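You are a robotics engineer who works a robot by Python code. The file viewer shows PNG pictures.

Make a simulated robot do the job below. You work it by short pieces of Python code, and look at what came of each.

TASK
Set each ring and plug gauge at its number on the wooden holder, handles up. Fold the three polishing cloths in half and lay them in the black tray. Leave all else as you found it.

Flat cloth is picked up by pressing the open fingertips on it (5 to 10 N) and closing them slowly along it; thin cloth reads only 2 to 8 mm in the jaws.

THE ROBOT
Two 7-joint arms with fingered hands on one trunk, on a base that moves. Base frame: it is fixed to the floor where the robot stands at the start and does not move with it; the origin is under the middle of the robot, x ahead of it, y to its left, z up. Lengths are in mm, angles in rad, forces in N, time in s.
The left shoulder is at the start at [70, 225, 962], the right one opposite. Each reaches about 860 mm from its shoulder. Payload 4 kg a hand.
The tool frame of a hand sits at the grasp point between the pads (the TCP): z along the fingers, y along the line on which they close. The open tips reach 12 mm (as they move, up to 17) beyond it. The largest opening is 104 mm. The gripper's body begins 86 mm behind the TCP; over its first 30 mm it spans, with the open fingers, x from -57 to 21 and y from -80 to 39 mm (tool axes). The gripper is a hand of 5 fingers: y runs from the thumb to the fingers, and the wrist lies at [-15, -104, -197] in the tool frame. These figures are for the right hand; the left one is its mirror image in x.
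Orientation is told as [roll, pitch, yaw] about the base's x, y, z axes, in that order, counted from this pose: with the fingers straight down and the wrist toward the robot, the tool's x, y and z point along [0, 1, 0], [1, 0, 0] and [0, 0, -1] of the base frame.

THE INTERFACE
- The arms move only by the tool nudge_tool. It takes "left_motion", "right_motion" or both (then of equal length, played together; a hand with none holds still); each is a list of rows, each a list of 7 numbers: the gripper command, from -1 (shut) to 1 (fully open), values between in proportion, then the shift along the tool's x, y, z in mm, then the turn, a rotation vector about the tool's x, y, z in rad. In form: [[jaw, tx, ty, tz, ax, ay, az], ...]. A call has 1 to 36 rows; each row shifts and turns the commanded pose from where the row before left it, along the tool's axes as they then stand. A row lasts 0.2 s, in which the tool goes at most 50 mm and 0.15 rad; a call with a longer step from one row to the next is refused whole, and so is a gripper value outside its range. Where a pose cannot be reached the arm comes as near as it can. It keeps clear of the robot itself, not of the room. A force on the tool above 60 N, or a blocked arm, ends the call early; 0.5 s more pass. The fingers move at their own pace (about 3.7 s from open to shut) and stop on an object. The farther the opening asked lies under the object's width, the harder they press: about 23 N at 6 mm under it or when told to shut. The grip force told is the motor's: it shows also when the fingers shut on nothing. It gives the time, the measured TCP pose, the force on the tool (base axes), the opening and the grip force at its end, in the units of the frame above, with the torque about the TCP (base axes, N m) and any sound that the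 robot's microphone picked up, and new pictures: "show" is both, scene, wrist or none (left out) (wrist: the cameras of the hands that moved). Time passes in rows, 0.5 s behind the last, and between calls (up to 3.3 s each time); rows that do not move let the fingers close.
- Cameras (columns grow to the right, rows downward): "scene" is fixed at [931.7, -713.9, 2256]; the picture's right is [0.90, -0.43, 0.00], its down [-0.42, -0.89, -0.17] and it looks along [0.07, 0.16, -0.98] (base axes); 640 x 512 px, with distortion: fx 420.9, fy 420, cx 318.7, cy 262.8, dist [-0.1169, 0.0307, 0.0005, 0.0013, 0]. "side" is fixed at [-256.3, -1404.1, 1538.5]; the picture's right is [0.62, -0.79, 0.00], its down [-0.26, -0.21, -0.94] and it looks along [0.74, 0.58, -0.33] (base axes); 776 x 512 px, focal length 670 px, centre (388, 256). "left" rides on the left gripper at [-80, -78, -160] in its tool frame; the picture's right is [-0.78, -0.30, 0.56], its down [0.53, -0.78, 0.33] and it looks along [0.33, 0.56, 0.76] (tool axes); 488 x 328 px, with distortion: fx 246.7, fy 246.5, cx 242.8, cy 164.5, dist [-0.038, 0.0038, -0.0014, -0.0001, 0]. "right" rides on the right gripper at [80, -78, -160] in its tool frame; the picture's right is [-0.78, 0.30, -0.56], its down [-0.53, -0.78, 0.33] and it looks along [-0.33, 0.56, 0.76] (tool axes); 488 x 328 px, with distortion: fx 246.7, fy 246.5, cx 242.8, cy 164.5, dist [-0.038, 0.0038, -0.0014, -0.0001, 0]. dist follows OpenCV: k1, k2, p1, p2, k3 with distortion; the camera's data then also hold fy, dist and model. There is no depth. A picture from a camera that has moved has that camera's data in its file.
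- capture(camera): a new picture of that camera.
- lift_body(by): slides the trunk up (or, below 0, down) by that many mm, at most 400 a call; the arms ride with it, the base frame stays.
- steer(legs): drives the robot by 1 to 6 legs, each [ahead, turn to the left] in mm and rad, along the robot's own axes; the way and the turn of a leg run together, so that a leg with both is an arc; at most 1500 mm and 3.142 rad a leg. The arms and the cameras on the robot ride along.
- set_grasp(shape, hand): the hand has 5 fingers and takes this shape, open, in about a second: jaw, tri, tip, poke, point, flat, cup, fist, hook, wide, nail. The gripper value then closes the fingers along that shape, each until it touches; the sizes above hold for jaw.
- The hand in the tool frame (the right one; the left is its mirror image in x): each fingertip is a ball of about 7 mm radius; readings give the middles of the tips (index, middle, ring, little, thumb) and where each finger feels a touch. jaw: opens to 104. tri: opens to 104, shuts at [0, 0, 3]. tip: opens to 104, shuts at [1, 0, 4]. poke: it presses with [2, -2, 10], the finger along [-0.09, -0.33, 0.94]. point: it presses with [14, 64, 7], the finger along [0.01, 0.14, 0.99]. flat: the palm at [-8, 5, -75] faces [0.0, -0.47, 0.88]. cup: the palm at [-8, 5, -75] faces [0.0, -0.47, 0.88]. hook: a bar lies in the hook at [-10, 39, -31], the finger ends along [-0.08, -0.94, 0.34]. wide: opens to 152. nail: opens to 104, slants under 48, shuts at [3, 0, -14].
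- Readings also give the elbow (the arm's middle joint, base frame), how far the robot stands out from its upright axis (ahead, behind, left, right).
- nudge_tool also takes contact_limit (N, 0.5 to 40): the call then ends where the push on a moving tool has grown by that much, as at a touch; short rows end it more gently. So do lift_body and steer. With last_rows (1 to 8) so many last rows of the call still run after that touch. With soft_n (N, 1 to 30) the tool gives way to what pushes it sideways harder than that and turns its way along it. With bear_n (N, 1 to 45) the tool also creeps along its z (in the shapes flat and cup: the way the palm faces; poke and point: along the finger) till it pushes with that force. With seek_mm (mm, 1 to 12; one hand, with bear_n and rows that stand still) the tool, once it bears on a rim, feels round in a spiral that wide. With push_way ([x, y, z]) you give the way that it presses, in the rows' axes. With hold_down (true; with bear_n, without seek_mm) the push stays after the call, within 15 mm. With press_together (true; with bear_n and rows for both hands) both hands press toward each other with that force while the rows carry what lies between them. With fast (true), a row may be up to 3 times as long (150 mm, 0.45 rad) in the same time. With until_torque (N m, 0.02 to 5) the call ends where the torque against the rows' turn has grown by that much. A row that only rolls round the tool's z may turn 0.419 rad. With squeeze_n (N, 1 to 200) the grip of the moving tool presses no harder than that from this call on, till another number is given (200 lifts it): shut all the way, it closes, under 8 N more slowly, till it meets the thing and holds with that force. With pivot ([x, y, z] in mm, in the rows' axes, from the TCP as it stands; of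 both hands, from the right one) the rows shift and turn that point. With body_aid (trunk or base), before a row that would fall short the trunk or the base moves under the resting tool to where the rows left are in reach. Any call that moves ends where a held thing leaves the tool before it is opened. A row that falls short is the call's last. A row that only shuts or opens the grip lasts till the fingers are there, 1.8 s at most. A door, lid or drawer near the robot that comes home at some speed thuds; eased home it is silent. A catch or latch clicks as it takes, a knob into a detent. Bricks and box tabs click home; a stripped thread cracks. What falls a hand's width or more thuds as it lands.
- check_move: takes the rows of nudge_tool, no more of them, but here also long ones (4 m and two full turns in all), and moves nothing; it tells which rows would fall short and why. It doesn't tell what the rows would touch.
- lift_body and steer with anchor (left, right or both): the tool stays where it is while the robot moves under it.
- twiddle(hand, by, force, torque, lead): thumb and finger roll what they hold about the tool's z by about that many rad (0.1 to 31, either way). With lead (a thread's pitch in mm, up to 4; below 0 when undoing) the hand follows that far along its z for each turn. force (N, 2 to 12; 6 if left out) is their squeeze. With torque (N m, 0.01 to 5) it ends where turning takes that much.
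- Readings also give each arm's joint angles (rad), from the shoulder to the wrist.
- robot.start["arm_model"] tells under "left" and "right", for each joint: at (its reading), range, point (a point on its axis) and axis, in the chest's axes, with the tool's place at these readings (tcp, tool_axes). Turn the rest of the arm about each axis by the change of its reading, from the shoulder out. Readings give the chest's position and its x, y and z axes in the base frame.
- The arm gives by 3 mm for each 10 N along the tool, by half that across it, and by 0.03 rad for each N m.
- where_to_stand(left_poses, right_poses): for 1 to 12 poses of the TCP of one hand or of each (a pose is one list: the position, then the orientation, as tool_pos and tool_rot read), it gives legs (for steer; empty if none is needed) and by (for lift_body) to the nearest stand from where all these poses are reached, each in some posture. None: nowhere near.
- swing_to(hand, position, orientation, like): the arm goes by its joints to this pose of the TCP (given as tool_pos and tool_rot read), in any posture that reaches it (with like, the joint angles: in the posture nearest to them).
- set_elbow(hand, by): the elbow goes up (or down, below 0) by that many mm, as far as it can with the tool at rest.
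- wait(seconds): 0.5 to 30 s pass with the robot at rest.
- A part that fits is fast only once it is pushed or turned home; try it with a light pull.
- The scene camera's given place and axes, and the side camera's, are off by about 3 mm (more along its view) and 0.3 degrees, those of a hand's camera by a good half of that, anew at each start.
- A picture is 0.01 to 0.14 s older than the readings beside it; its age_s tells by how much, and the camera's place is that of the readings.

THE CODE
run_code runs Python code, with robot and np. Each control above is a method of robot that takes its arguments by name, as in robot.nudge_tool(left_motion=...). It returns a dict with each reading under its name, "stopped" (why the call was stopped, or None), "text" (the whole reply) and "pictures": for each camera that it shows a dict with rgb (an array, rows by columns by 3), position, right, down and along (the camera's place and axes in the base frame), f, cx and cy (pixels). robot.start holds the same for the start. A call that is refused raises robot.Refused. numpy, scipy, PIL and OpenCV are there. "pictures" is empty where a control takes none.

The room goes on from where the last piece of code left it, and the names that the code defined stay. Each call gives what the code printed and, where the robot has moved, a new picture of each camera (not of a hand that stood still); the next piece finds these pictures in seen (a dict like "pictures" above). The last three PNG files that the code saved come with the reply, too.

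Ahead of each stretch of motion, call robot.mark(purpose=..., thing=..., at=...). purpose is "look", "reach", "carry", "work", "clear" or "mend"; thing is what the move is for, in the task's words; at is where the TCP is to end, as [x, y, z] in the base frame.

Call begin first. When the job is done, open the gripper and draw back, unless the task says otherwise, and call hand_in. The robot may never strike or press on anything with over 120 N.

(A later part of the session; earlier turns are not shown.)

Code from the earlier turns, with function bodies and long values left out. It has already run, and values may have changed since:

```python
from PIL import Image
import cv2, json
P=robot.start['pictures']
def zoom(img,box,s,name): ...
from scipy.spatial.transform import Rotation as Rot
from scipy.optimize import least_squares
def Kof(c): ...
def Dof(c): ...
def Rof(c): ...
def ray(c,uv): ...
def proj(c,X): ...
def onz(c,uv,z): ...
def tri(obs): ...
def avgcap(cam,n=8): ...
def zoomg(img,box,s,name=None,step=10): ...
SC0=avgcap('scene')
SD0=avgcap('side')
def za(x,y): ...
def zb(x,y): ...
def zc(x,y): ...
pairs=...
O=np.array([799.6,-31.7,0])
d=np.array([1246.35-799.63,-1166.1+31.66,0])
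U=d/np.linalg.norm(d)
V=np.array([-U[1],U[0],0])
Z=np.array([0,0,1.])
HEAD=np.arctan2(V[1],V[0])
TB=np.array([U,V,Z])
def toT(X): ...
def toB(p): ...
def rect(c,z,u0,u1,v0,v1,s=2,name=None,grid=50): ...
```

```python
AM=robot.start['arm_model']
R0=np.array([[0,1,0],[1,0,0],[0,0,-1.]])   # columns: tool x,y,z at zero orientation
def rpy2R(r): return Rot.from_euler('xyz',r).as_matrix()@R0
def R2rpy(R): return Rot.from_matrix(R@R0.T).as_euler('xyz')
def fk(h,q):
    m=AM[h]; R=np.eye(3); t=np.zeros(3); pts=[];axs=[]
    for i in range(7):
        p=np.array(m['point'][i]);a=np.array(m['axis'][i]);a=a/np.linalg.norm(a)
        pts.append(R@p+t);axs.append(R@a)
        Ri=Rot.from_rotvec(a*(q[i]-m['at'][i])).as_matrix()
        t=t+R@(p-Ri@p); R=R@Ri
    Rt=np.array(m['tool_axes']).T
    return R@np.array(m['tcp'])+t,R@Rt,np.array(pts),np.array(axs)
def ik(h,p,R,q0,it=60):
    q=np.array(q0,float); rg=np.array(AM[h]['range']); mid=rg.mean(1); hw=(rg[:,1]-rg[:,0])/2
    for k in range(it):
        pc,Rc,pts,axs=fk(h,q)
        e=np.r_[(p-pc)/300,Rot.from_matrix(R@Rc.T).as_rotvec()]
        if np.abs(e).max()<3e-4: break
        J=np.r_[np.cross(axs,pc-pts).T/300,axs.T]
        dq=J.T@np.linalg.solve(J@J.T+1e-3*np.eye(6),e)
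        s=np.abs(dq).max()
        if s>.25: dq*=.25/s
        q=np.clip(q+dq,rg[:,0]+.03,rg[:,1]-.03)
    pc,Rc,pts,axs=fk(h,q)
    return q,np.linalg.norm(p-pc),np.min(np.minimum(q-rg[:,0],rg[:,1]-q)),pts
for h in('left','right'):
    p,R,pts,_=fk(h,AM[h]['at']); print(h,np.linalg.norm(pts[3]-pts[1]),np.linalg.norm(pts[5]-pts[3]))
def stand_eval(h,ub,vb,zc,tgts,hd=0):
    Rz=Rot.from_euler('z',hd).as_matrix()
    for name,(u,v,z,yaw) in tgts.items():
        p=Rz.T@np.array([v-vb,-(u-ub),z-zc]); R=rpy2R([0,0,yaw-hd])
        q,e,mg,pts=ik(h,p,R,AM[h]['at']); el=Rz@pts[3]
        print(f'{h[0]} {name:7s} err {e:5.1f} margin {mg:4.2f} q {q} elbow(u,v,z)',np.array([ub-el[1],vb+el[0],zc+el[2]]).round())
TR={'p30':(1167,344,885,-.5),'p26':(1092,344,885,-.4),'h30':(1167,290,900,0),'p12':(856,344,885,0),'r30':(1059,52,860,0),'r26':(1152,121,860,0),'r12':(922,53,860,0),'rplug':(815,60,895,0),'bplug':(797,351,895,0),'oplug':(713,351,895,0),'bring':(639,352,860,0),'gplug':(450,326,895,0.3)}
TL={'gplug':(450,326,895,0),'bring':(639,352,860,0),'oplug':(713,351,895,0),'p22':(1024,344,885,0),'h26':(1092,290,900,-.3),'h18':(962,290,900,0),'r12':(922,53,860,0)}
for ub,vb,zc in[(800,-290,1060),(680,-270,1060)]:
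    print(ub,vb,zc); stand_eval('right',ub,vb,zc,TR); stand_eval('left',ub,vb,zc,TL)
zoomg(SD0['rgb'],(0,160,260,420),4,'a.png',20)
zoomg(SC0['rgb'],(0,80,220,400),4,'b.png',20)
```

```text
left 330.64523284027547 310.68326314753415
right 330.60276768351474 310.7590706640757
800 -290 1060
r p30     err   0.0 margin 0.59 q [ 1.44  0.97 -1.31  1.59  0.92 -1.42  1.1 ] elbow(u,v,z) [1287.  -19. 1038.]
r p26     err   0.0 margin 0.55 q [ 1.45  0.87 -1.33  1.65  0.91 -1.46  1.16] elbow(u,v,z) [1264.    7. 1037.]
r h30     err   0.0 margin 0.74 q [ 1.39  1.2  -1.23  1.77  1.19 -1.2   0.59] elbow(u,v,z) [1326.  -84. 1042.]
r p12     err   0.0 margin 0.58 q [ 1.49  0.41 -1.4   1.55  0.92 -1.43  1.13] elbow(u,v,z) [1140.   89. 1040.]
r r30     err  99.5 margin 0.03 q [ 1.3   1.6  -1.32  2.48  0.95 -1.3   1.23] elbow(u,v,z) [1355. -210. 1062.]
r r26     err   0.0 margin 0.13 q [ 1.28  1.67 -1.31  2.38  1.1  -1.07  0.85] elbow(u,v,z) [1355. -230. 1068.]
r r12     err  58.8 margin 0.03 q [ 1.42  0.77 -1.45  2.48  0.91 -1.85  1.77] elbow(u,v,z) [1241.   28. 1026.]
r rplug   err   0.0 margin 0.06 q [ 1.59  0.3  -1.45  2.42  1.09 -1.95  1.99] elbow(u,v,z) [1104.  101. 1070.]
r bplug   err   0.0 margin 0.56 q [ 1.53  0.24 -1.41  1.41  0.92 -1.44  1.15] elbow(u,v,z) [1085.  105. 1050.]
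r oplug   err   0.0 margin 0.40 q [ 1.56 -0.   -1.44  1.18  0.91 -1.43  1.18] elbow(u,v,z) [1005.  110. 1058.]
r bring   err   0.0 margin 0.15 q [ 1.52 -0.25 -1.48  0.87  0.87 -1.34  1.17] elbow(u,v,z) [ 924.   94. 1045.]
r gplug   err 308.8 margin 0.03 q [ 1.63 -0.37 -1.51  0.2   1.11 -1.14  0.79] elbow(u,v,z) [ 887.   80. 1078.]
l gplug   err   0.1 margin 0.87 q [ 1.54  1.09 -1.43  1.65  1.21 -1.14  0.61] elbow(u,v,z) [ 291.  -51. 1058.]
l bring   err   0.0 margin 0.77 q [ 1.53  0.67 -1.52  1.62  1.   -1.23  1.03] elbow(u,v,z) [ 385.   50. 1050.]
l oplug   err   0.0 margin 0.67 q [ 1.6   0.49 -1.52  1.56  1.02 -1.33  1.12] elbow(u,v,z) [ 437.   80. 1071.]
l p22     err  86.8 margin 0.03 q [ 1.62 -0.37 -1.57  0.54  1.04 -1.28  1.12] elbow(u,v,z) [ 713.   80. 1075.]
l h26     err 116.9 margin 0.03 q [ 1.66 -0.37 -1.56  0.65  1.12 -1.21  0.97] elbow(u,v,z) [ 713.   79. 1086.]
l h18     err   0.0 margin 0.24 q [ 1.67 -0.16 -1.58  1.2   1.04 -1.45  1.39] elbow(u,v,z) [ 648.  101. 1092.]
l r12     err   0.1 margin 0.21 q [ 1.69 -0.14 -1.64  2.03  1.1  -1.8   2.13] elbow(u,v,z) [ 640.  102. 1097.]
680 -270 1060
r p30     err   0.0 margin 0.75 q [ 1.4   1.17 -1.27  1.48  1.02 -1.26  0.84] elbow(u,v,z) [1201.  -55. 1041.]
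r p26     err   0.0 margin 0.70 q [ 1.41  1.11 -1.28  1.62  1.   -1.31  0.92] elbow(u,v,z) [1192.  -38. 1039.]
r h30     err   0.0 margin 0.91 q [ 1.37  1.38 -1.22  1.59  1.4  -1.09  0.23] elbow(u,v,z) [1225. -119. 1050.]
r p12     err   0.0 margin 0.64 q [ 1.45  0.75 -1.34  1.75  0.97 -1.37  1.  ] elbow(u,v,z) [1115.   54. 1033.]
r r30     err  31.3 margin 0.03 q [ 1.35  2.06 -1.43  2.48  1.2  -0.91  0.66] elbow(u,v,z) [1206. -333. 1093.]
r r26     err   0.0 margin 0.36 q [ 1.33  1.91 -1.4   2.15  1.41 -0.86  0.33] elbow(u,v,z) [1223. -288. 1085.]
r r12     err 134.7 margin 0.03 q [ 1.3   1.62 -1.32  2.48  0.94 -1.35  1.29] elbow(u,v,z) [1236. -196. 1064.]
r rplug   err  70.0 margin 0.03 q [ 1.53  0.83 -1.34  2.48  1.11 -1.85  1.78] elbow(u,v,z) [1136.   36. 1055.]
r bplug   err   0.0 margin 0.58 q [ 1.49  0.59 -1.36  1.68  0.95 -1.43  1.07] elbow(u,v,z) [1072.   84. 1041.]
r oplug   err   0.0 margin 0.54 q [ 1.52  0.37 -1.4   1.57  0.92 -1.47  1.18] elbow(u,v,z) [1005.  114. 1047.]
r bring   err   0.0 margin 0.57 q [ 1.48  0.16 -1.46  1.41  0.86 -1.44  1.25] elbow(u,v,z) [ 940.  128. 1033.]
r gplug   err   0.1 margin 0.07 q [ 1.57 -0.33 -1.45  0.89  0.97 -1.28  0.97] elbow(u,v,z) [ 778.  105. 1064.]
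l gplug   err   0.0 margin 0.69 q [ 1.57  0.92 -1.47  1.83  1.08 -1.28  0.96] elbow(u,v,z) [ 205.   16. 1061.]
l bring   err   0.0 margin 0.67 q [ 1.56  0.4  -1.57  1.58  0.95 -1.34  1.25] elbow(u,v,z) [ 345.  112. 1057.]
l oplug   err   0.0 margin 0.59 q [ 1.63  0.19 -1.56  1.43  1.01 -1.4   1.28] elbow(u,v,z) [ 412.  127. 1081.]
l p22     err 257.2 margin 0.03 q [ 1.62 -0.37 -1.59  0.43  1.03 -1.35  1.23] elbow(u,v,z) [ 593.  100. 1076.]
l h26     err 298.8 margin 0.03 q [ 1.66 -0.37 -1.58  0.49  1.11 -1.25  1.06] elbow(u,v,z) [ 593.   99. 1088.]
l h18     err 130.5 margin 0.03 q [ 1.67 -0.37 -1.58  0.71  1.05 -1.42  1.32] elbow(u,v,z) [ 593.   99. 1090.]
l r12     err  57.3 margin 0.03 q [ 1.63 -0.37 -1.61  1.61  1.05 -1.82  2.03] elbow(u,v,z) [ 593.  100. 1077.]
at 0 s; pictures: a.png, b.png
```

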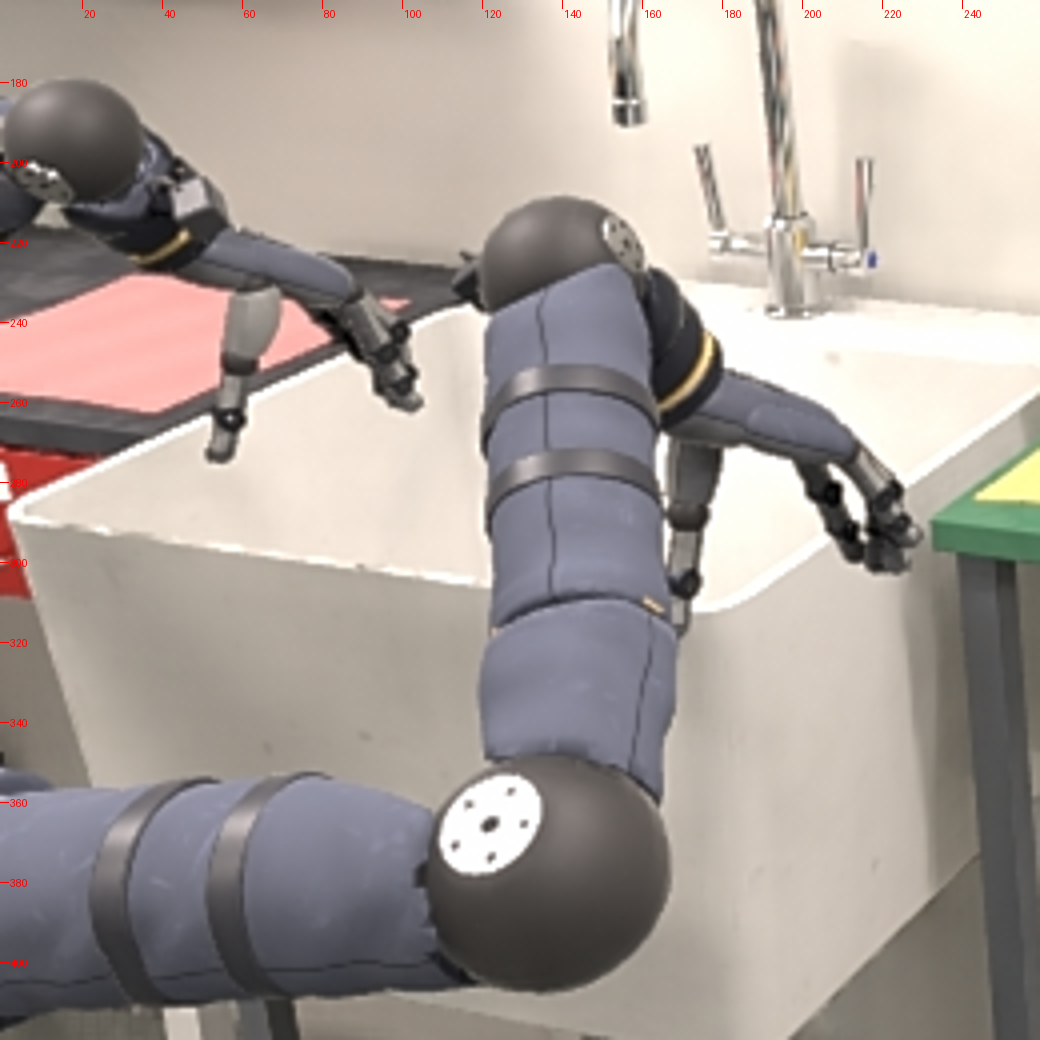

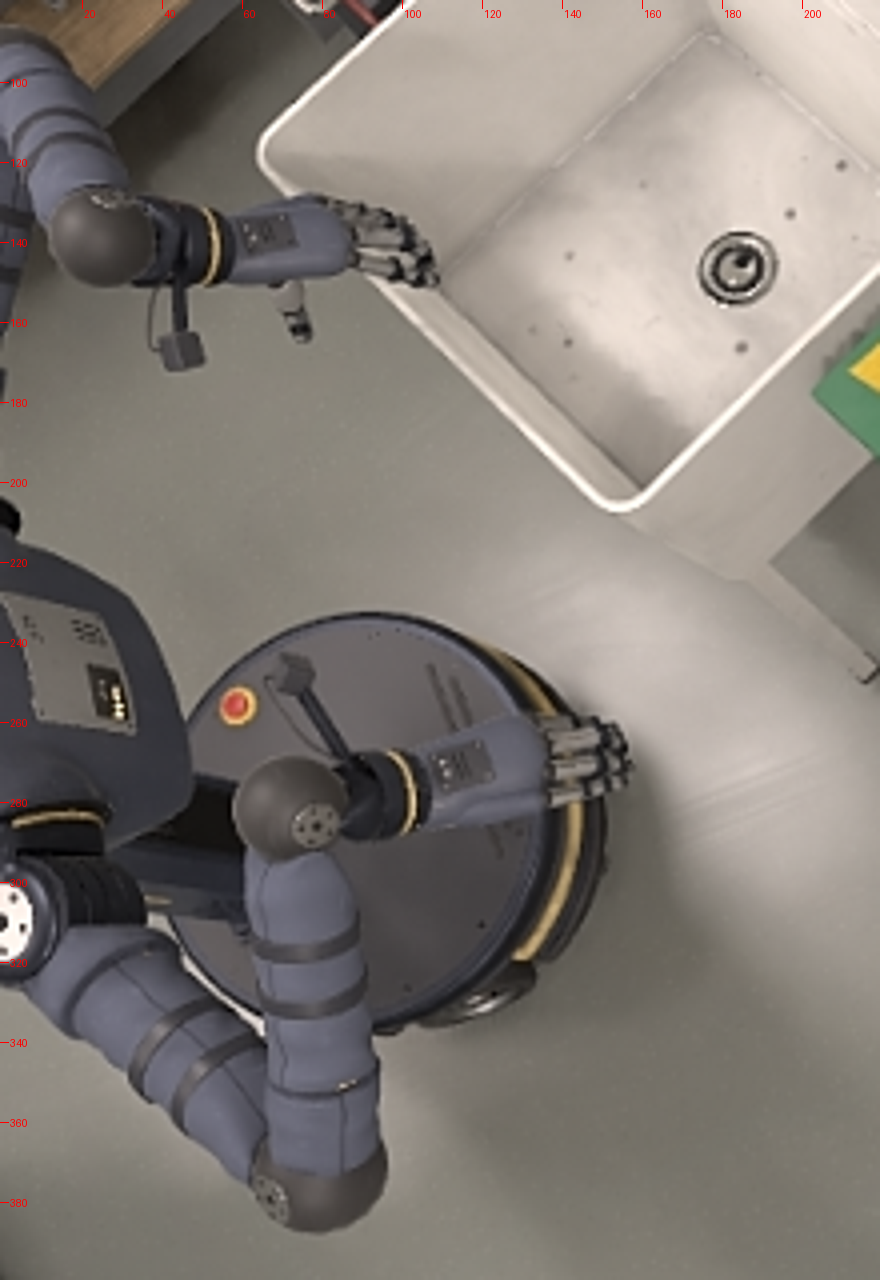

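```python
def pose_margin(h,ub,vb,zc,hd,u,v,z,yaw,q0=None):
    Rz=Rot.from_euler('z',hd).as_matrix()
    p=Rz.T@np.array([v-vb,-(u-ub),z-zc]); R=rpy2R([0,0,yaw-hd])
    q,e,mg,pts=ik(h,p,R,AM[h]['at'] if q0 is None else q0,30)
    return (min(mg,q[3]-.45) if e<1 else -e/100)
import time,itertools
t0=time.time()
Rj={'p30':(1167,344,885,-.5),'r30':(1059,52,860,0),'r12':(922,53,860,0),'rplug':(815,60,895,0.2),'oplug':(713,351,895,0.2),'bring':(639,352,860,0.1),'p12':(856,344,885,0)}
Lj={'gplug':(450,326,895,0),'h18':(962,290,900,-.4),'bring':(639,352,860,0.4),'p22':(1024,344,885,-.1)}
for ub,vb,zc,hd in itertools.product([720,800,880],[-300,-340],[1100,1160],[0,.15,-.15]):
    a={k:round(pose_margin('right',ub,vb,zc,hd,*t),2) for k,t in Rj.items()}
    b={k:round(pose_margin('left',ub,vb,zc,hd,*t),2) for k,t in Lj.items()}
    print(ub,vb,zc,hd,np.array(list(a.values())),np.array(list(b.values())))
print(time.time()-t0)
```

```text
720 -300 1100 0 [ 0.79 -0.34 -0.84 -0.37  0.67  0.43  0.7 ] [ 0.83  0.06  0.55 -3.05]
720 -300 1100 0.15 [ 0.82 -0.62 -1.45 -0.79  0.68  0.66  0.67] [ 0.89 -1.28  0.51 -3.12]
720 -300 1100 -0.15 [ 0.79  0.04 -0.35  0.04  0.44  0.19  0.75] [ 0.7   0.31  0.5  -2.01]
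720 -300 1160 0 [ 0.91 -0.05 -0.57 -0.27  0.67  0.42  0.79] [ 0.85  0.05  0.63 -3.14]
720 -300 1160 0.15 [ 0.95 -0.31 -1.08 -0.72  0.77  0.65  0.77] [ 0.99 -1.36  0.49 -3.01]
720 -300 1160 -0.15 [ 0.78  0.1  -0.11  0.07  0.43  0.17  0.76] [ 0.72  0.3   0.58 -2.09]
720 -340 1100 0 [ 0.77  0.07 -0.29  0.04  0.59  0.35  0.76] [ 0.91 -0.45  0.63 -2.24]
720 -340 1100 0.15 [ 0.83 -0.13 -0.77 -0.36  0.75  0.61  0.73] [ 0.88 -2.14  0.41 -3.88]
720 -340 1100 -0.15 [0.57 0.16 0.07 0.16 0.33 0.04 0.67] [ 0.87  0.25  0.57 -1.33]
720 -340 1160 0 [ 0.74  0.12 -0.05  0.07  0.59  0.32  0.86] [ 1.02 -0.56  0.65 -2.29]
720 -340 1160 0.15 [ 0.89  0.06 -0.49 -0.27  0.83  0.59  0.83] [ 0.85 -2.24  0.39 -3.67]
720 -340 1160 -0.15 [ 0.54  0.21  0.13  0.19  0.32 -0.24  0.67] [ 0.89  0.24  0.65 -1.47]
800 -300 1100 0 [ 0.67 -0.84 -0.48  0.07  0.44  0.16  0.65] [ 0.91  0.34  0.61 -0.83]
800 -300 1100 0.15 [ 0.68 -1.38 -0.92 -0.2   0.67  0.42  0.6 ] [ 0.96  0.12  0.66 -2.37]
800 -300 1100 -0.15 [ 0.69 -0.34 -0.09  0.18  0.2  -1.01  0.57] [0.78 0.56 0.57 0.2 ]
800 -300 1160 0 [ 0.78 -0.54 -0.27  0.1   0.44  0.14  0.73] [ 0.93  0.34  0.69 -0.99]
800 -300 1160 0.15 [ 0.8  -0.99 -0.69 -0.11  0.67  0.4   0.69] [ 0.99  0.11  0.69 -2.5 ]
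800 -300 1160 -0.15 [ 0.79 -0.09  0.06  0.21  0.19 -1.17  0.57] [0.81 0.56 0.66 0.19]
800 -340 1100 0 [ 0.71 -0.25 -0.07  0.18  0.36 -0.2   0.72] [ 0.97  0.29  0.67 -2.12]
800 -340 1100 0.15 [ 0.71 -0.7  -0.48  0.06  0.62  0.34  0.67] [ 0.8   0.03  0.61 -3.15]
800 -340 1100 -0.15 [ 0.7   0.08  0.13  0.3   0.06 -2.35  0.48] [0.96 0.53 0.63 0.03]
800 -340 1160 0 [ 0.82  0.03  0.07  0.21  0.35 -0.59  0.72] [ 0.95  0.28  0.76 -2.21]
800 -340 1160 0.15 [ 0.83 -0.4  -0.26  0.09  0.61  0.32  0.76] [ 0.78 -0.08  0.59 -3.26]
800 -340 1160 -0.15 [ 0.67  0.13  0.18  0.32  0.04 -2.48  0.47] [ 0.98  0.52  0.72 -0.06]
880 -300 1100 0 [ 0.56 -0.78  0.04  0.21  0.17 -0.93  0.59] [1.02 0.59 0.69 0.25]
880 -300 1100 0.15 [ 0.55 -1.36 -0.29  0.12  0.43  0.1   0.56] [ 0.87  0.37  0.73 -0.36]
880 -300 1100 -0.15 [ 0.59 -0.32  0.15  0.29 -0.91 -2.84  0.36] [0.93 0.76 0.66 0.49]
880 -300 1160 0 [ 0.65 -0.53  0.1   0.24  0.16 -2.14  0.58] [0.99 0.58 0.78 0.23]
880 -300 1160 0.15 [ 0.65 -1.03 -0.1   0.15  0.42  0.06  0.64] [ 0.84  0.37  0.81 -0.49]
880 -300 1160 -0.15 [ 0.68 -0.09  0.2   0.32 -1.02 -3.05  0.35] [0.96 0.8  0.76 0.48]
880 -340 1100 0 [ 0.61 -0.27  0.15  0.28 -0.04 -2.4   0.52] [0.82 0.54 0.74 0.14]
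880 -340 1100 0.15 [ 0.59 -0.74  0.03  0.2   0.35 -0.9   0.64] [ 0.65  0.3   0.72 -1.7 ]
880 -340 1100 -0.15 [ 0.66  0.07  0.26  0.36 -1.38 -3.46  0.26] [0.95 0.77 0.72 0.43]
880 -340 1160 0 [ 0.71 -0.04  0.2   0.32 -0.24 -2.43  0.51] [0.8  0.53 0.84 0.12]
880 -340 1160 0.15 [ 0.7  -0.48  0.09  0.25  0.34 -1.25  0.72] [ 0.62  0.3   0.67 -1.81]
880 -340 1160 -0.15 [ 0.72  0.13  0.31  0.4  -2.37 -2.85  0.24] [0.93 0.76 0.82 0.41]
1.4052379131317139
at 0 s; pictures: none, as the robot has not moved
```

```python
RJ={'p30':(1167,344,885,[-.5]),'r30':(1059,52,860,[0,.4,.8]),'pplug':(982,52,895,[0,.4,.8]),'r18':(977,121,860,[0,.4]),'bplug':(797,351,895,[0,.2]),'oplug':(713,351,895,[0,.2]),'p12':(856,344,885,[0])}
LJ={'gplug':(450,326,895,[0]),'h18':(962,290,900,[-.4]),'bring':(639,352,860,[.4]),'p22':(1024,344,885,[0]),'h26':(1092,290,900,[-.5,-.9]),'r12':(922,53,860,[0,-.4]),'rplug':(815,60,895,[0,-.4])}
print(list(RJ),list(LJ))
for ub,vb,zc,hd in itertools.product([800,850,900,950],[-300,-340,-380],[1100],[0.1,0,-.15,-.3]):
    a=[max(pose_margin('right',ub,vb,zc,hd,*t[:3],y) for y in t[3]) for k,t in RJ.items()]
    b=[max(pose_margin('left',ub,vb,zc,hd,*t[:3],y) for y in t[3]) for k,t in LJ.items()]
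    print(ub,vb,zc,hd,np.array(a),np.array(b))
```

```text
['p30', 'r30', 'pplug', 'r18', 'bplug', 'oplug', 'p12'] ['gplug', 'h18', 'bring', 'p22', 'h26', 'r12', 'rplug']
800 -300 1100 0.1 [ 0.67 -0.09 -0.6  -0.04  0.7   0.6   0.62] [ 0.96  0.2   0.64 -2.19 -2.    0.32  0.26]
800 -300 1100 0 [ 0.67  0.06 -0.3   0.09  0.68  0.44  0.65] [ 0.91  0.34  0.61 -1.08 -0.8   0.41  0.19]
800 -300 1100 -0.15 [0.69 0.15 0.07 0.21 0.45 0.2  0.57] [0.78 0.56 0.57 0.16 0.2  0.31 0.08]
800 -300 1100 -0.3 [ 0.74  0.26  0.19  0.34  0.2  -0.67  0.34] [ 0.69  0.7   0.55  0.43  0.46  0.2  -0.15]
800 -340 1100 0.1 [ 0.71  0.13 -0.03  0.16  0.77  0.53  0.68] [ 0.86  0.12  0.7  -2.96 -2.65  0.36  0.32]
800 -340 1100 0 [0.71 0.18 0.09 0.23 0.6  0.36 0.72] [ 0.97  0.29  0.67 -2.26 -2.03  0.46  0.27]
800 -340 1100 -0.15 [0.7  0.28 0.21 0.36 0.34 0.06 0.48] [ 0.96  0.53  0.63 -0.14  0.07  0.39  0.17]
800 -340 1100 -0.3 [ 0.46  0.4   0.33  0.49  0.04 -1.15  0.22] [0.85 0.76 0.61 0.37 0.41 0.27 0.06]
800 -380 1100 0.1 [0.75 0.25 0.16 0.3  0.63 0.37 0.76] [ 0.62 -0.39  0.46 -2.27 -1.95  0.39  0.43]
800 -380 1100 0 [0.66 0.31 0.23 0.38 0.45 0.11 0.62] [ 0.76  0.19  0.63 -1.72 -1.45  0.5   0.35]
800 -380 1100 -0.15 [ 0.42  0.42  0.35  0.5   0.07 -0.77  0.34] [ 0.92  0.47  0.7  -1.05 -0.96  0.48  0.27]
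800 -380 1100 -0.3 [ 0.01  0.54  0.48  0.64 -1.6  -2.62 -0.45] [1.02 0.72 0.67 0.02 0.2  0.36 0.15]
850 -300 1100 0.1 [ 0.59 -0.44 -0.67  0.03  0.69  0.45  0.59] [ 0.98  0.35  0.68 -0.81 -0.54  0.33  0.13]
850 -300 1100 0 [ 0.6  -0.16 -0.34  0.11  0.54  0.28  0.63] [0.99 0.5  0.65 0.1  0.13 0.26 0.06]
850 -300 1100 -0.15 [ 0.63  0.1   0.06  0.23  0.3  -0.12  0.44] [ 0.87  0.71  0.62  0.36  0.39  0.16 -0.23]
850 -300 1100 -0.3 [ 0.68  0.21  0.18  0.35  0.05 -1.3   0.2 ] [ 0.79  0.7   0.62  0.59  0.63  0.06 -0.57]
850 -340 1100 0.1 [ 0.64  0.06 -0.1   0.16  0.63  0.37  0.67] [ 0.78  0.29  0.75 -2.04 -1.67  0.43  0.25]
850 -340 1100 0 [0.65 0.12 0.08 0.24 0.46 0.17 0.6 ] [ 0.89  0.45  0.72 -0.63 -0.24  0.36  0.17]
850 -340 1100 -0.15 [ 0.69  0.23  0.2   0.37  0.19 -0.68  0.35] [1.02 0.68 0.68 0.28 0.32 0.24 0.05]
850 -340 1100 -0.3 [ 0.51  0.35  0.33  0.5  -0.79 -2.74  0.07] [ 0.95  0.76  0.67  0.55  0.58  0.14 -0.3 ]
850 -380 1100 0.1 [0.69 0.19 0.14 0.3  0.49 0.1  0.67] [ 0.52  0.19  0.51 -1.51 -1.36  0.54  0.36]
850 -380 1100 0 [ 0.7   0.26  0.22  0.39  0.28 -0.42  0.5 ] [ 0.66  0.37  0.67 -0.79 -0.65  0.47  0.28]
850 -380 1100 -0.15 [ 0.47  0.37  0.34  0.52 -0.79 -2.09  0.17] [ 0.82  0.62  0.74 -0.08  0.17  0.34  0.16]
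850 -380 1100 -0.3 [ 0.1   0.5   0.48  0.66 -2.22 -3.21 -1.7 ] [0.94 0.82 0.72 0.38 0.47 0.22 0.04]
900 -300 1100 0.1 [ 0.52 -0.62 -0.49  0.08  0.55  0.28  0.58] [0.88 0.5  0.73 0.11 0.15 0.25 0.03]
900 -300 1100 0 [ 0.53 -0.29 -0.23  0.16  0.39  0.09  0.53] [ 0.97  0.64  0.71  0.28  0.31  0.2  -0.24]
900 -300 1100 -0.15 [ 0.57  0.07  0.09  0.28  0.14 -1.12  0.3 ] [ 0.98  0.76  0.69  0.52  0.55  0.1  -0.61]
900 -300 1100 -0.3 [ 0.63  0.19  0.21  0.4  -1.   -2.68  0.05] [ 0.88  0.67  0.68  0.57  0.78 -0.09 -1.01]
900 -340 1100 0.1 [ 0.57 -0.03 -0.03  0.2   0.48  0.17  0.62] [ 0.66  0.44  0.79 -0.44 -0.09  0.33  0.15]
900 -340 1100 0 [ 0.59  0.09  0.1   0.29  0.3  -0.77  0.46] [0.77 0.59 0.77 0.19 0.22 0.28 0.07]
900 -340 1100 -0.15 [ 0.64  0.21  0.22  0.41 -0.34 -2.6   0.19] [ 0.9   0.82  0.74  0.46  0.49  0.18 -0.25]
900 -340 1100 -0.3 [ 0.52  0.34  0.35  0.54 -1.38 -3.42 -0.94] [ 0.99  0.78  0.74  0.65  0.74  0.07 -0.65]
900 -380 1100 0.1 [ 0.63  0.16  0.16  0.34  0.3  -0.19  0.54] [ 0.38  0.35  0.52 -1.13 -1.46  0.43  0.28]
900 -380 1100 0 [ 0.66  0.23  0.24  0.42 -0.01 -0.71  0.34] [ 0.53  0.52  0.68 -0.58  0.08  0.35  0.2 ]
900 -380 1100 -0.15 [ 0.48  0.35  0.37  0.56 -1.69 -2.69 -0.44] [0.7  0.77 0.8  0.32 0.38 0.28 0.07]
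900 -380 1100 -0.3 [ 0.12  0.48  0.5   0.7  -2.81 -3.8  -2.33] [ 0.81  0.83  0.79  0.6   0.65  0.16 -0.25]
950 -300 1100 0.1 [ 0.45 -0.6  -0.14  0.18  0.39  0.06  0.53] [ 0.74  0.64  0.79  0.28  0.31  0.14 -0.25]
950 -300 1100 0 [ 0.47 -0.27  0.05  0.24  0.23 -0.97  0.38] [ 0.83  0.79  0.77  0.44  0.47  0.07 -0.53]
950 -300 1100 -0.15 [ 0.52  0.08  0.16  0.34 -0.56 -2.58  0.13] [ 0.94  0.72  0.77  0.63  0.7  -0.19 -0.97]
950 -300 1100 -0.3 [ 0.58  0.2   0.26  0.46 -1.56 -3.43 -0.98] [ 0.87  0.58  0.71  0.58  0.9  -0.53 -1.5 ]
950 -340 1100 0.1 [ 0.51 -0.04  0.08  0.29  0.31 -1.25  0.47] [0.5  0.58 0.77 0.18 0.22 0.25 0.1 ]
950 -340 1100 0 [ 0.54  0.1   0.15  0.35  0.1  -2.15  0.3 ] [ 0.62  0.73  0.82  0.37  0.4   0.18 -0.04]
950 -340 1100 -0.15 [ 0.6   0.22  0.28  0.48 -1.09 -3.28 -0.26] [ 0.76  0.83  0.81  0.62  0.65  0.06 -0.5 ]
950 -340 1100 -0.3 [ 0.46  0.34  0.4   0.61 -2.96 -3.43 -1.26] [ 0.84  0.73  0.82  0.65  0.89 -0.27 -0.96]
950 -380 1100 0.1 [ 0.58  0.16  0.2   0.4  -0.04 -1.06  0.35] [ 0.15  0.5   0.5  -0.54  0.08  0.37  0.24]
950 -380 1100 0 [ 0.62  0.24  0.29  0.48 -0.27 -2.12  0.08] [0.34 0.66 0.66 0.2  0.28 0.29 0.16]
950 -380 1100 -0.15 [ 0.46  0.36  0.41  0.62 -2.28 -3.28 -1.33] [0.53 0.88 0.85 0.53 0.57 0.17 0.04]
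950 -380 1100 -0.3 [ 0.09  0.49  0.55  0.59 -3.4  -3.73 -2.41] [ 0.64  0.85  0.86  0.72  0.8   0.05 -0.4 ]
at 0 s; pictures: none, as the robot has not moved
```

```python
S=dict(robot.start)
LOG=[]
def upd(r):
    global S
    S.update({k:v for k,v in r.items() if k!='pictures'}); LOG.append({k:v for k,v in r.items() if k!='pictures'}); return r
def pose(h): return np.array(S[h+'_tool_pos'],float),rpy2R(S[h+'_tool_rot'])
def RT(yaw,pitch=0,roll=0): return rpy2R([roll,pitch,HEAD+yaw])
def st(h,extra=True):
    p,R=pose(h); r=R2rpy(R)-[0,0,HEAD]
    print(h,'T',toT(p).round(1),'rot',np.round(r,3).tolist(),'F(uvz)',(TB@np.array(S[h+'_ft_force'])).round(1),'gap',S[h+'_finger_gap'],'grip',S[h+'_grip_force'],'stop',S['stopped'],'t',S['time'])
    if extra: print('   q',S[h+'_joint angles'],'elbow',toT(S[h+'_elbow']).round(),'chest',toT(S['chest position']).round())
def jaw(gap): return float(np.clip(gap/52-1,-1,1))
def smooth_path(pts,blend):
    # polyline with rounded corners -> dense points, with a running waypoint index
    pts=[np.array(p,float) for p in pts]; out=[pts[0]]; idx=[0.]
    for i in range(1,len(pts)):
        if i<len(pts)-1:
            a=pts[i-1]-pts[i]; b=pts[i+1]-pts[i]; la,lb=np.linalg.norm(a)+1e-9,np.linalg.norm(b)+1e-9
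            bl=blend[i-1] if np.ndim(blend) else blend
            ra=min(bl,la*(.5 if i>1 else .9)); rb=min(bl,lb*(.5 if i<len(pts)-2 else .9))
            A=pts[i]+a/la*ra; B=pts[i]+b/lb*rb
            for t in np.linspace(0,1,13):
                out.append((1-t)**2*A+2*t*(1-t)*pts[i]+t*t*B); idx.append((1-t)**2*(i-ra/la)+2*t*(1-t)*i+t*t*(i+rb/lb))
        else: out.append(pts[i]); idx.append(float(i))
    return np.array(out),np.array(idx)
def plan(h,wps,step=40,astep=.12,blend=30,n=None,start=None):
    # wps: list of (pos in bench frame, R or yaw or None); gives list of poses
    p0,Rs=start if start is not None else pose(h)
    P=[p0];Rl=[Rs]
    for p,R in wps:
        P.append(toB(p)); Rl.append(Rl[-1] if R is None else (RT(R) if np.ndim(R)==0 else R))
    D,I=smooth_path(P,blend)
    ii=np.linspace(0,len(P)-1,400); Dd=np.stack([np.interp(ii,I,D[:,k]) for k in range(3)],1)
    from scipy.spatial.transform import Slerp
    sl=Slerp(np.arange(len(P)),Rot.from_matrix(Rl)); Rd=sl(ii)
    ds=np.maximum(np.linalg.norm(np.diff(Dd,axis=0),axis=1)/step,(Rd[:-1].inv()*Rd[1:]).magnitude()/astep)
    s=np.r_[0,np.cumsum(ds+1e-9)]
    N=n or max(1,int(np.ceil(s[-1]+(1 if s[-1]>1.5 else 0))))
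    w=np.ones(N)
    if N>2: w[0]=w[-1]=.5
    ss=np.cumsum(w)/w.sum()*s[-1]; it=np.clip(np.interp(ss,s,ii),0,len(P)-1)
    return [(np.array([np.interp(t,ii,Dd[:,k]) for k in range(3)]),sl(t).as_matrix()) for t in it]
def rows_of(h,poses,j,start=None):
    p,R=start if start is not None else pose(h); out=[]
    for k,(p2,R2) in enumerate(poses):
        jj=j[min(k,len(j)-1)] if np.ndim(j) else j
        out.append([float(jj)]+[float(x) for x in R.T@(p2-p)]+[float(x) for x in Rot.from_matrix(R.T@R2).as_rotvec()]); p,R=p2,R2
    return out
def chk(**kw):
    r=robot.check_move(**kw); print('CHECK',r['text'][:400]); return r
robot.mark(purpose='reach',thing='ring and plug gauges on the bench',at=toB([1213,121,1113]).tolist())
r=upd(robot.set_grasp(shape='tri',hand='right')); print(S['right_fingertips'],S['right_finger_gap'])
r=upd(robot.set_grasp(shape='tri',hand='left')); print(S['left_fingertips'],S['left_finger_gap'])
r=upd(robot.lift_body(by=140,anchor='left')); print(r['text'])
```

```text
[[9.0, 57.1, 3.4], [-9.2, 59.1, 4.5], [-25.0, -8.1, -49.9], [-36.8, -8.9, -55.6], [0.3, -59.4, 2.3]] 102.0
[[-8.2, 58.5, 3.1], [9.5, 58.9, 4.0], [24.5, -7.0, -51.5], [36.9, -8.1, -54.8], [-1.1, -59.1, 1.7]] 102.0
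time: 4.5
left_tool_pos: [491.3, 161.1, 960.8]
left_tool_rot: [0.002, 0.002, 0.002]
left_ft_force: [-0.3, -1.0, -0.2]
left_wrist_torque: [0.04, -0.05, 0.01]
left_finger_gap: 102.0
left_grip_force: 0.0
left_shape: tri
left_fingertips: [[-9.1, 58.6, 3.4], [9.5, 58.9, 4.0], [24.0, -6.4, -55.6], [35.5, -7.5, -61.7], [0.0, -60.0, 1.1]]
left_joint angles: [1.656, 0.892, -1.464, 2.203, 1.094, -1.511, 1.306]
left_elbow: [292.0, 469.0, 1122.0]
right_tool_pos: [498.3, -289.5, 1112.6]
right_tool_rot: [0.0, 0.002, 0.0]
right_ft_force: [0.8, 1.5, -1.5]
right_wrist_torque: [-0.16, -0.09, -0.25]
right_finger_gap: 102.0
right_grip_force: 0.0
right_shape: tri
right_fingertips: [[9.0, 57.1, 3.4], [-9.2, 59.1, 4.5], [-24.5, -7.2, -54.7], [-37.1, -8.8, -62.0], [0.4, -60.1, 2.4]]
right_joint angles: [1.754, 1.089, -1.087, 1.944, 1.401, -1.71, 0.791]
right_elbow: [234.0, -509.0, 1140.0]
trunk travel left (down, up): [-597.0, 343.0]
robot x, y, heading: [0.2, -0.8, 0.0]
stands out: [580.0, 270.0, 540.0, 580.0]
chest position: [0.2, -0.0, 1100.5]
chest axes: [[1.0, 0.0, -0.0002], [0.0, 1.0, 0.0], [0.0002, 0.0, 1.0]]
at 4 s; pictures: scene, right, side
```

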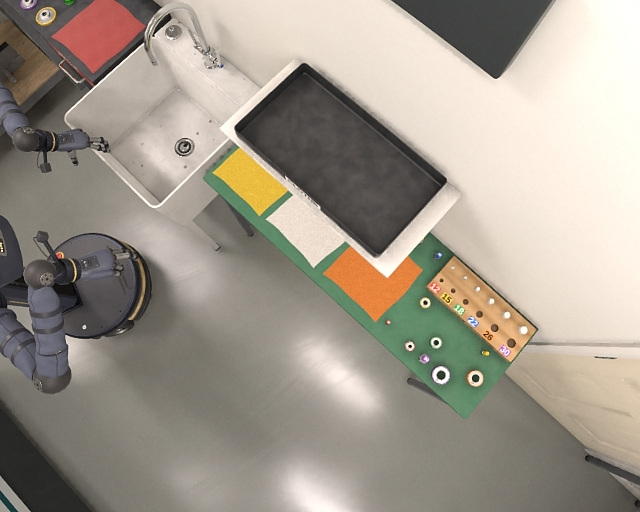

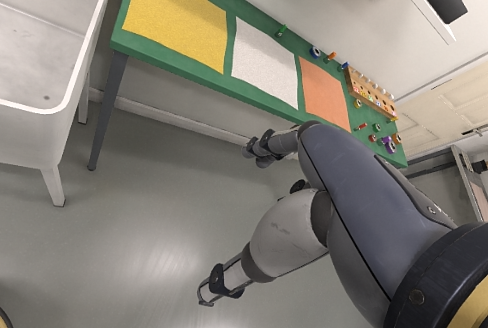

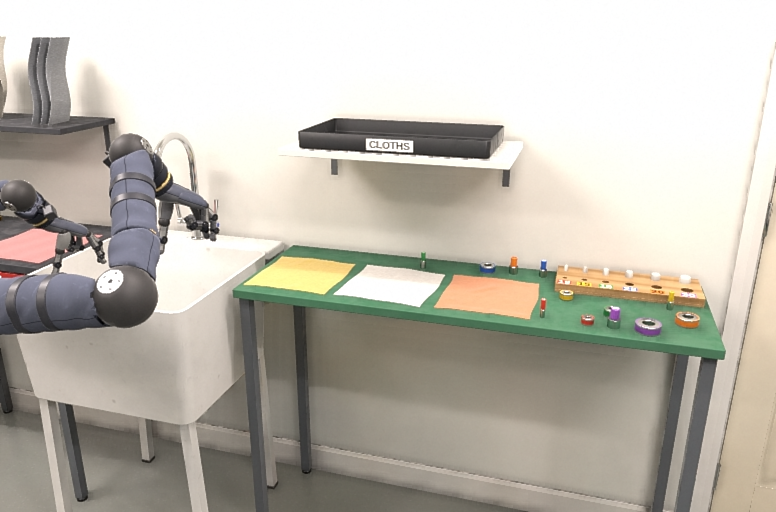

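```python
robot.mark(purpose='reach',thing='ring and plug gauges on the bench',at=toB([565,107,960]).tolist())
ps=plan('left',[(toT([405,345,960]),rpy2R([0,0,0.13]))])
rl=rows_of('left',ps,jaw(66)); chk(left_motion=rl)
r=upd(robot.nudge_tool(left_motion=rl)); st('left'); print(S['left_tool_pos'],S['left_tool_rot'],S['left_fingertips'],S['left_elbow'],S['stands out'])
def drive_end(p,hd,legs):
    p=np.array(p,float)
    for a,t in legs:
        c=a*np.sinc(t/2/np.pi); p=p+c*np.array([np.cos(hd+t/2),np.sin(hd+t/2)]); hd+=t
    return p,hd
x,y,hd=S['robot x, y, heading']; goal=toB([860,-335,0])[:2]; gh=HEAD-.13
def mk(z): return [[150*abs(z[0]),z[0]],[z[1],0],[300*abs(gh-hd-z[0]),gh-hd-z[0]]]
sol=least_squares(lambda z:drive_end([x,y],hd,mk(z))[0]-goal,[-1.,900]); legs=mk(sol.x); print(legs,sol.cost)
```

```text
CHECK every row is in reach
left fingertips at the last pose, as now bent (base frame): [[464.0, 344.0, 958.0], [462.0, 362.0, 957.0], [395.0, 369.0, 1016.0], [392.0, 380.0, 1023.0], [346.0, 337.0, 959.0]]
left T [-495.  -229.3  960.9] rot [-0.003, -0.003, -0.249] F(uvz) [ 0.5 -0.9 -0.5] gap 65.3 grip 0.0 stop None t 6.3
   q [1.604, 1.618, -1.363, 2.416, 1.229, -1.34, 0.958] elbow [-813. -460. 1105.] chest [-322. -732. 1100.]
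[404.9, 344.9, 960.9] [-0.003, -0.003, 0.126] [[-8.9, 40.5, 4.1], [9.6, 39.7, 3.6], [24.0, -6.4, -55.6], [36.6, -8.5, -61.5], [-0.1, -41.1, 3.0]] [74.0, 556.0, 1105.0] [580.0, 270.0, 620.0, 580.0]
[[np.float64(171.16551070551927), np.float64(-1.1411034047034618)], [np.float64(770.2969715070332), 0], [np.float64(415.87092137692053), np.float64(1.386236404589735)]] 1.2924697071141057e-26
at 6 s; pictures: scene, left, side
```

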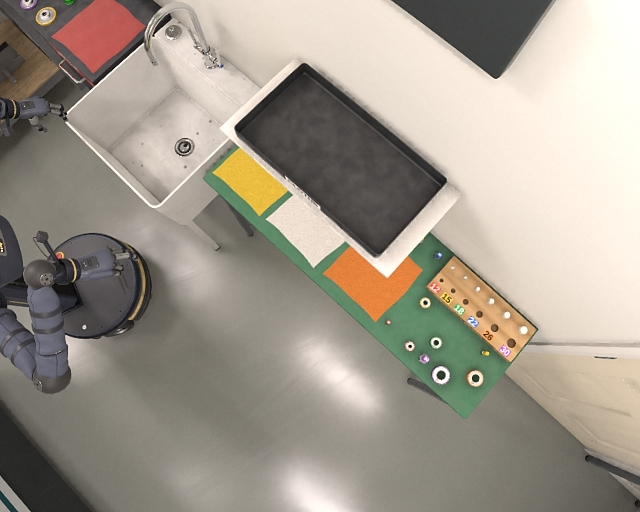

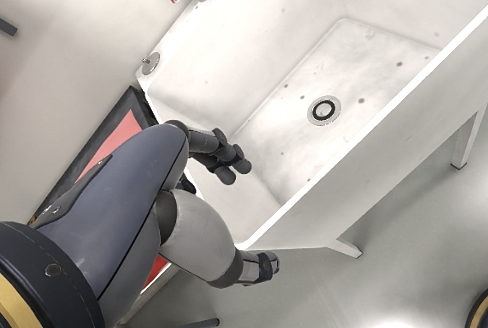

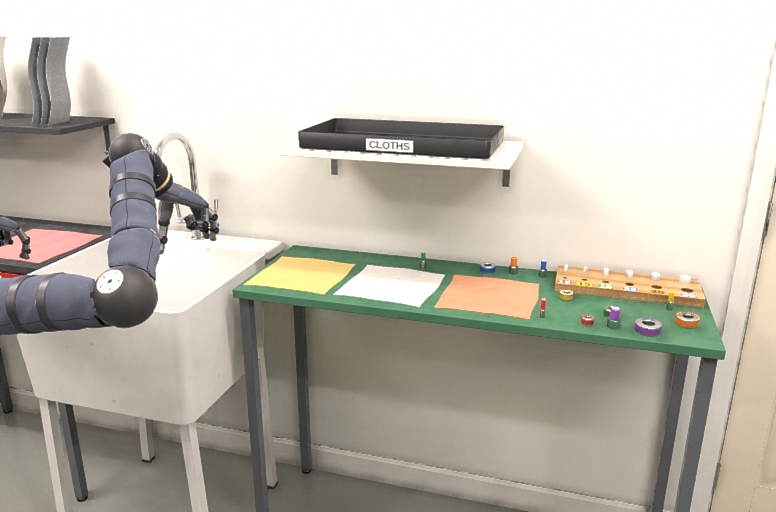

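```python
robot.mark(purpose='reach',thing='ring and plug gauges on the bench',at=toB([1213,121,1113]).tolist())
r=upd(robot.steer(legs=[[float(a),float(b)] for a,b in legs])); print(r['text'])
st('left');st('right')
```

```text
time: 17.3
left_tool_pos: [1104.5, -552.7, 960.9]
left_tool_rot: [-0.002, -0.002, 0.347]
left_ft_force: [-0.5, -0.7, -0.8]
left_wrist_torque: [0.08, -0.13, -0.05]
left_finger_gap: 65.3
left_grip_force: 0.1
left_shape: tri
left_fingertips: [[-8.9, 40.5, 4.1], [9.6, 39.7, 3.6], [24.0, -6.4, -55.6], [36.6, -8.5, -61.5], [-0.1, -41.1, 3.0]]
left_joint angles: [1.6, 1.614, -1.36, 2.414, 1.229, -1.344, 0.96]
left_elbow: [737.0, -419.0, 1105.0]
right_tool_pos: [1333.6, -1151.8, 1113.3]
right_tool_rot: [0.0, 0.002, 0.22]
right_ft_force: [0.7, 0.9, -0.8]
right_wrist_torque: [-0.02, 0.08, -0.02]
right_finger_gap: 102.0
right_grip_force: 0.0
right_shape: tri
right_fingertips: [[9.0, 57.1, 3.4], [-9.2, 59.1, 4.5], [-24.5, -7.2, -54.7], [-37.1, -8.8, -62.0], [0.4, -60.1, 2.4]]
right_joint angles: [1.752, 1.089, -1.084, 1.943, 1.401, -1.712, 0.791]
right_elbow: [1124.0, -1422.9, 1140.0]
trunk travel left (down, up): [-596.0, 344.0]
robot x, y, heading: [782.3, -977.6, 0.222]
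stands out: [570.0, 270.0, 620.0, 580.0]
chest position: [784.2, -977.6, 1100.5]
chest axes: [[0.9759, 0.218, 0.0001], [-0.218, 0.9759, 0.0001], [-0.0001, -0.0001, 1.0]]
cut short: leg 3
left T [596.5  92.8 960.9] rot [-0.002, -0.002, -0.028] F(uvz) [ 0.5 -0.7 -0.8] gap 65.3 grip 0.1 stop None t 17.3
   q [1.6, 1.614, -1.36, 2.414, 1.229, -1.344, 0.96] elbow [ 337. -200. 1105.] chest [ 874. -361. 1100.]
right T [1237.9   86.5 1113.3] rot [0.0, 0.002, -0.155] F(uvz) [-0.6  1.  -0.8] gap 102.0 grip 0.0 stop None t 17.3
   q [1.752, 1.089, -1.084, 1.943, 1.401, -1.712, 0.791] elbow [1413. -208. 1140.] chest [ 874. -361. 1100.]
at 17 s; pictures: scene, right, left, side
```

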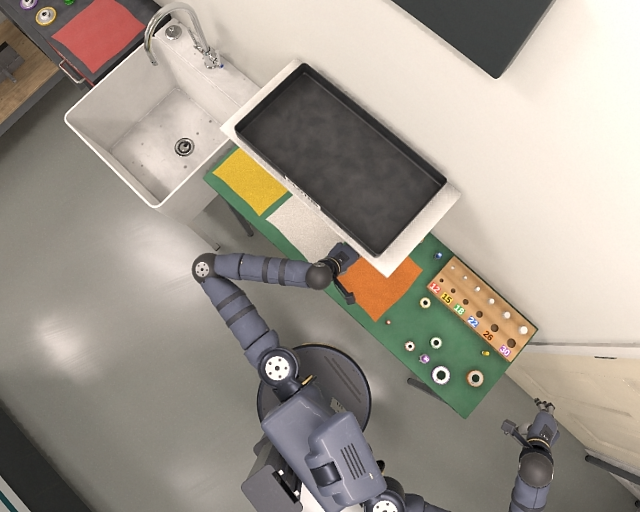

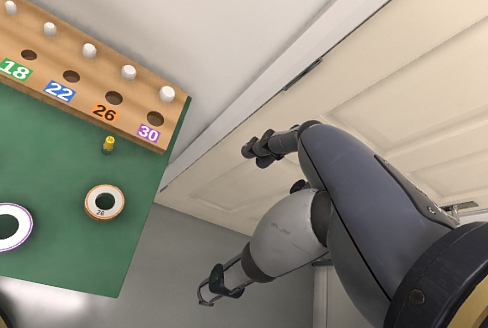

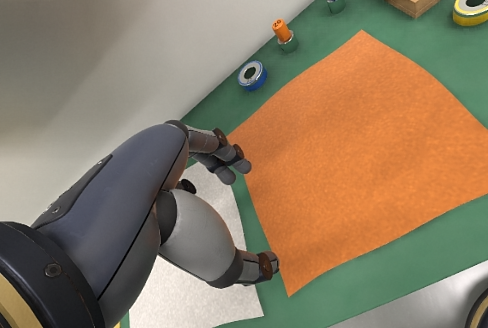

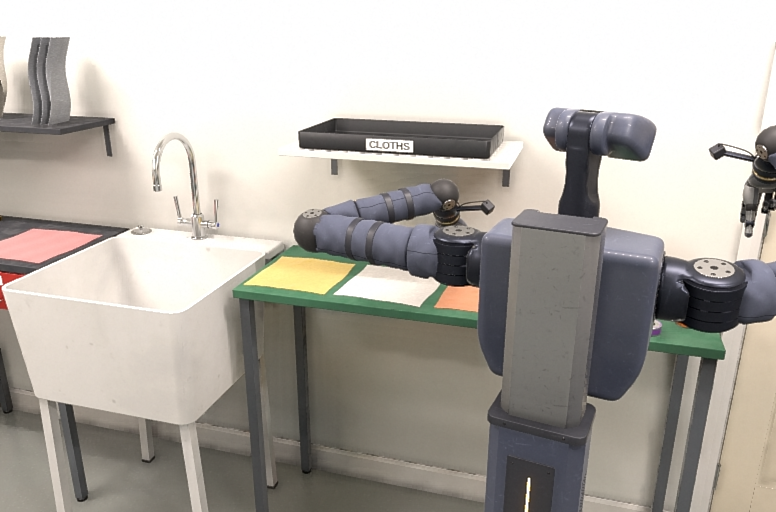

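```python
def base_T():
    c=toT(S['chest position']); ax=np.array(S['chest axes'][0]); return c[0],c[1],c[2],np.arctan2(ax[1],ax[0])-HEAD
b=base_T(); print(b)
for bb in (b,(b[0]+4,b[1]+30,b[2],b[3])):
    print({k:round(max(pose_margin('right',*bb,*t[:3],y) for y in t[3]),2) for k,t in RJ.items()})
    print({k:round(max(pose_margin('left',*bb,*t[:3],y) for y in t[3]),2) for k,t in LJ.items()})
VW={}
VW['R0']=avgcap('right',6); VW['L0']=avgcap('left',6)
zoomg(VW['R0']['rgb'],(0,0,240,280),5,'a.png',20)
zoomg(VW['L0']['rgb'],(200,0,488,150),5,'b.png',20)
rect(VW['R0'],871,900,1260,0,440,3,'c.png')
```

```text
(np.float64(874.4785702540175), np.float64(-360.90331138199514), np.float64(1100.5), np.float64(-0.1553576557914635))
{'p30': np.float64(0.61), 'r30': np.float64(0.3), 'pplug': np.float64(0.29), 'r18': np.float64(0.47), 'bplug': np.float64(-0.57), 'oplug': np.float64(-2.39), 'p12': np.float64(0.19)}
{'gplug': np.float64(0.87), 'h18': np.float64(0.73), 'bring': np.float64(0.74), 'p22': np.float64(0.33), 'h26': np.float64(0.37), 'r12': np.float64(0.24), 'rplug': np.float64(0.06)}
{'p30': np.float64(0.65), 'r30': np.float64(0.19), 'pplug': np.float64(0.18), 'r18': np.float64(0.36), 'bplug': np.float64(0.11), 'oplug': np.float64(-1.15), 'p12': np.float64(0.28)}
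{'gplug': np.float64(1.0), 'h18': np.float64(0.78), 'bring': np.float64(0.7), 'p22': np.float64(0.42), 'h26': np.float64(0.45), 'r12': np.float64(0.18), 'rplug': np.float64(-0.21)}
at 17 s; pictures: a.png, b.png, c.png
```

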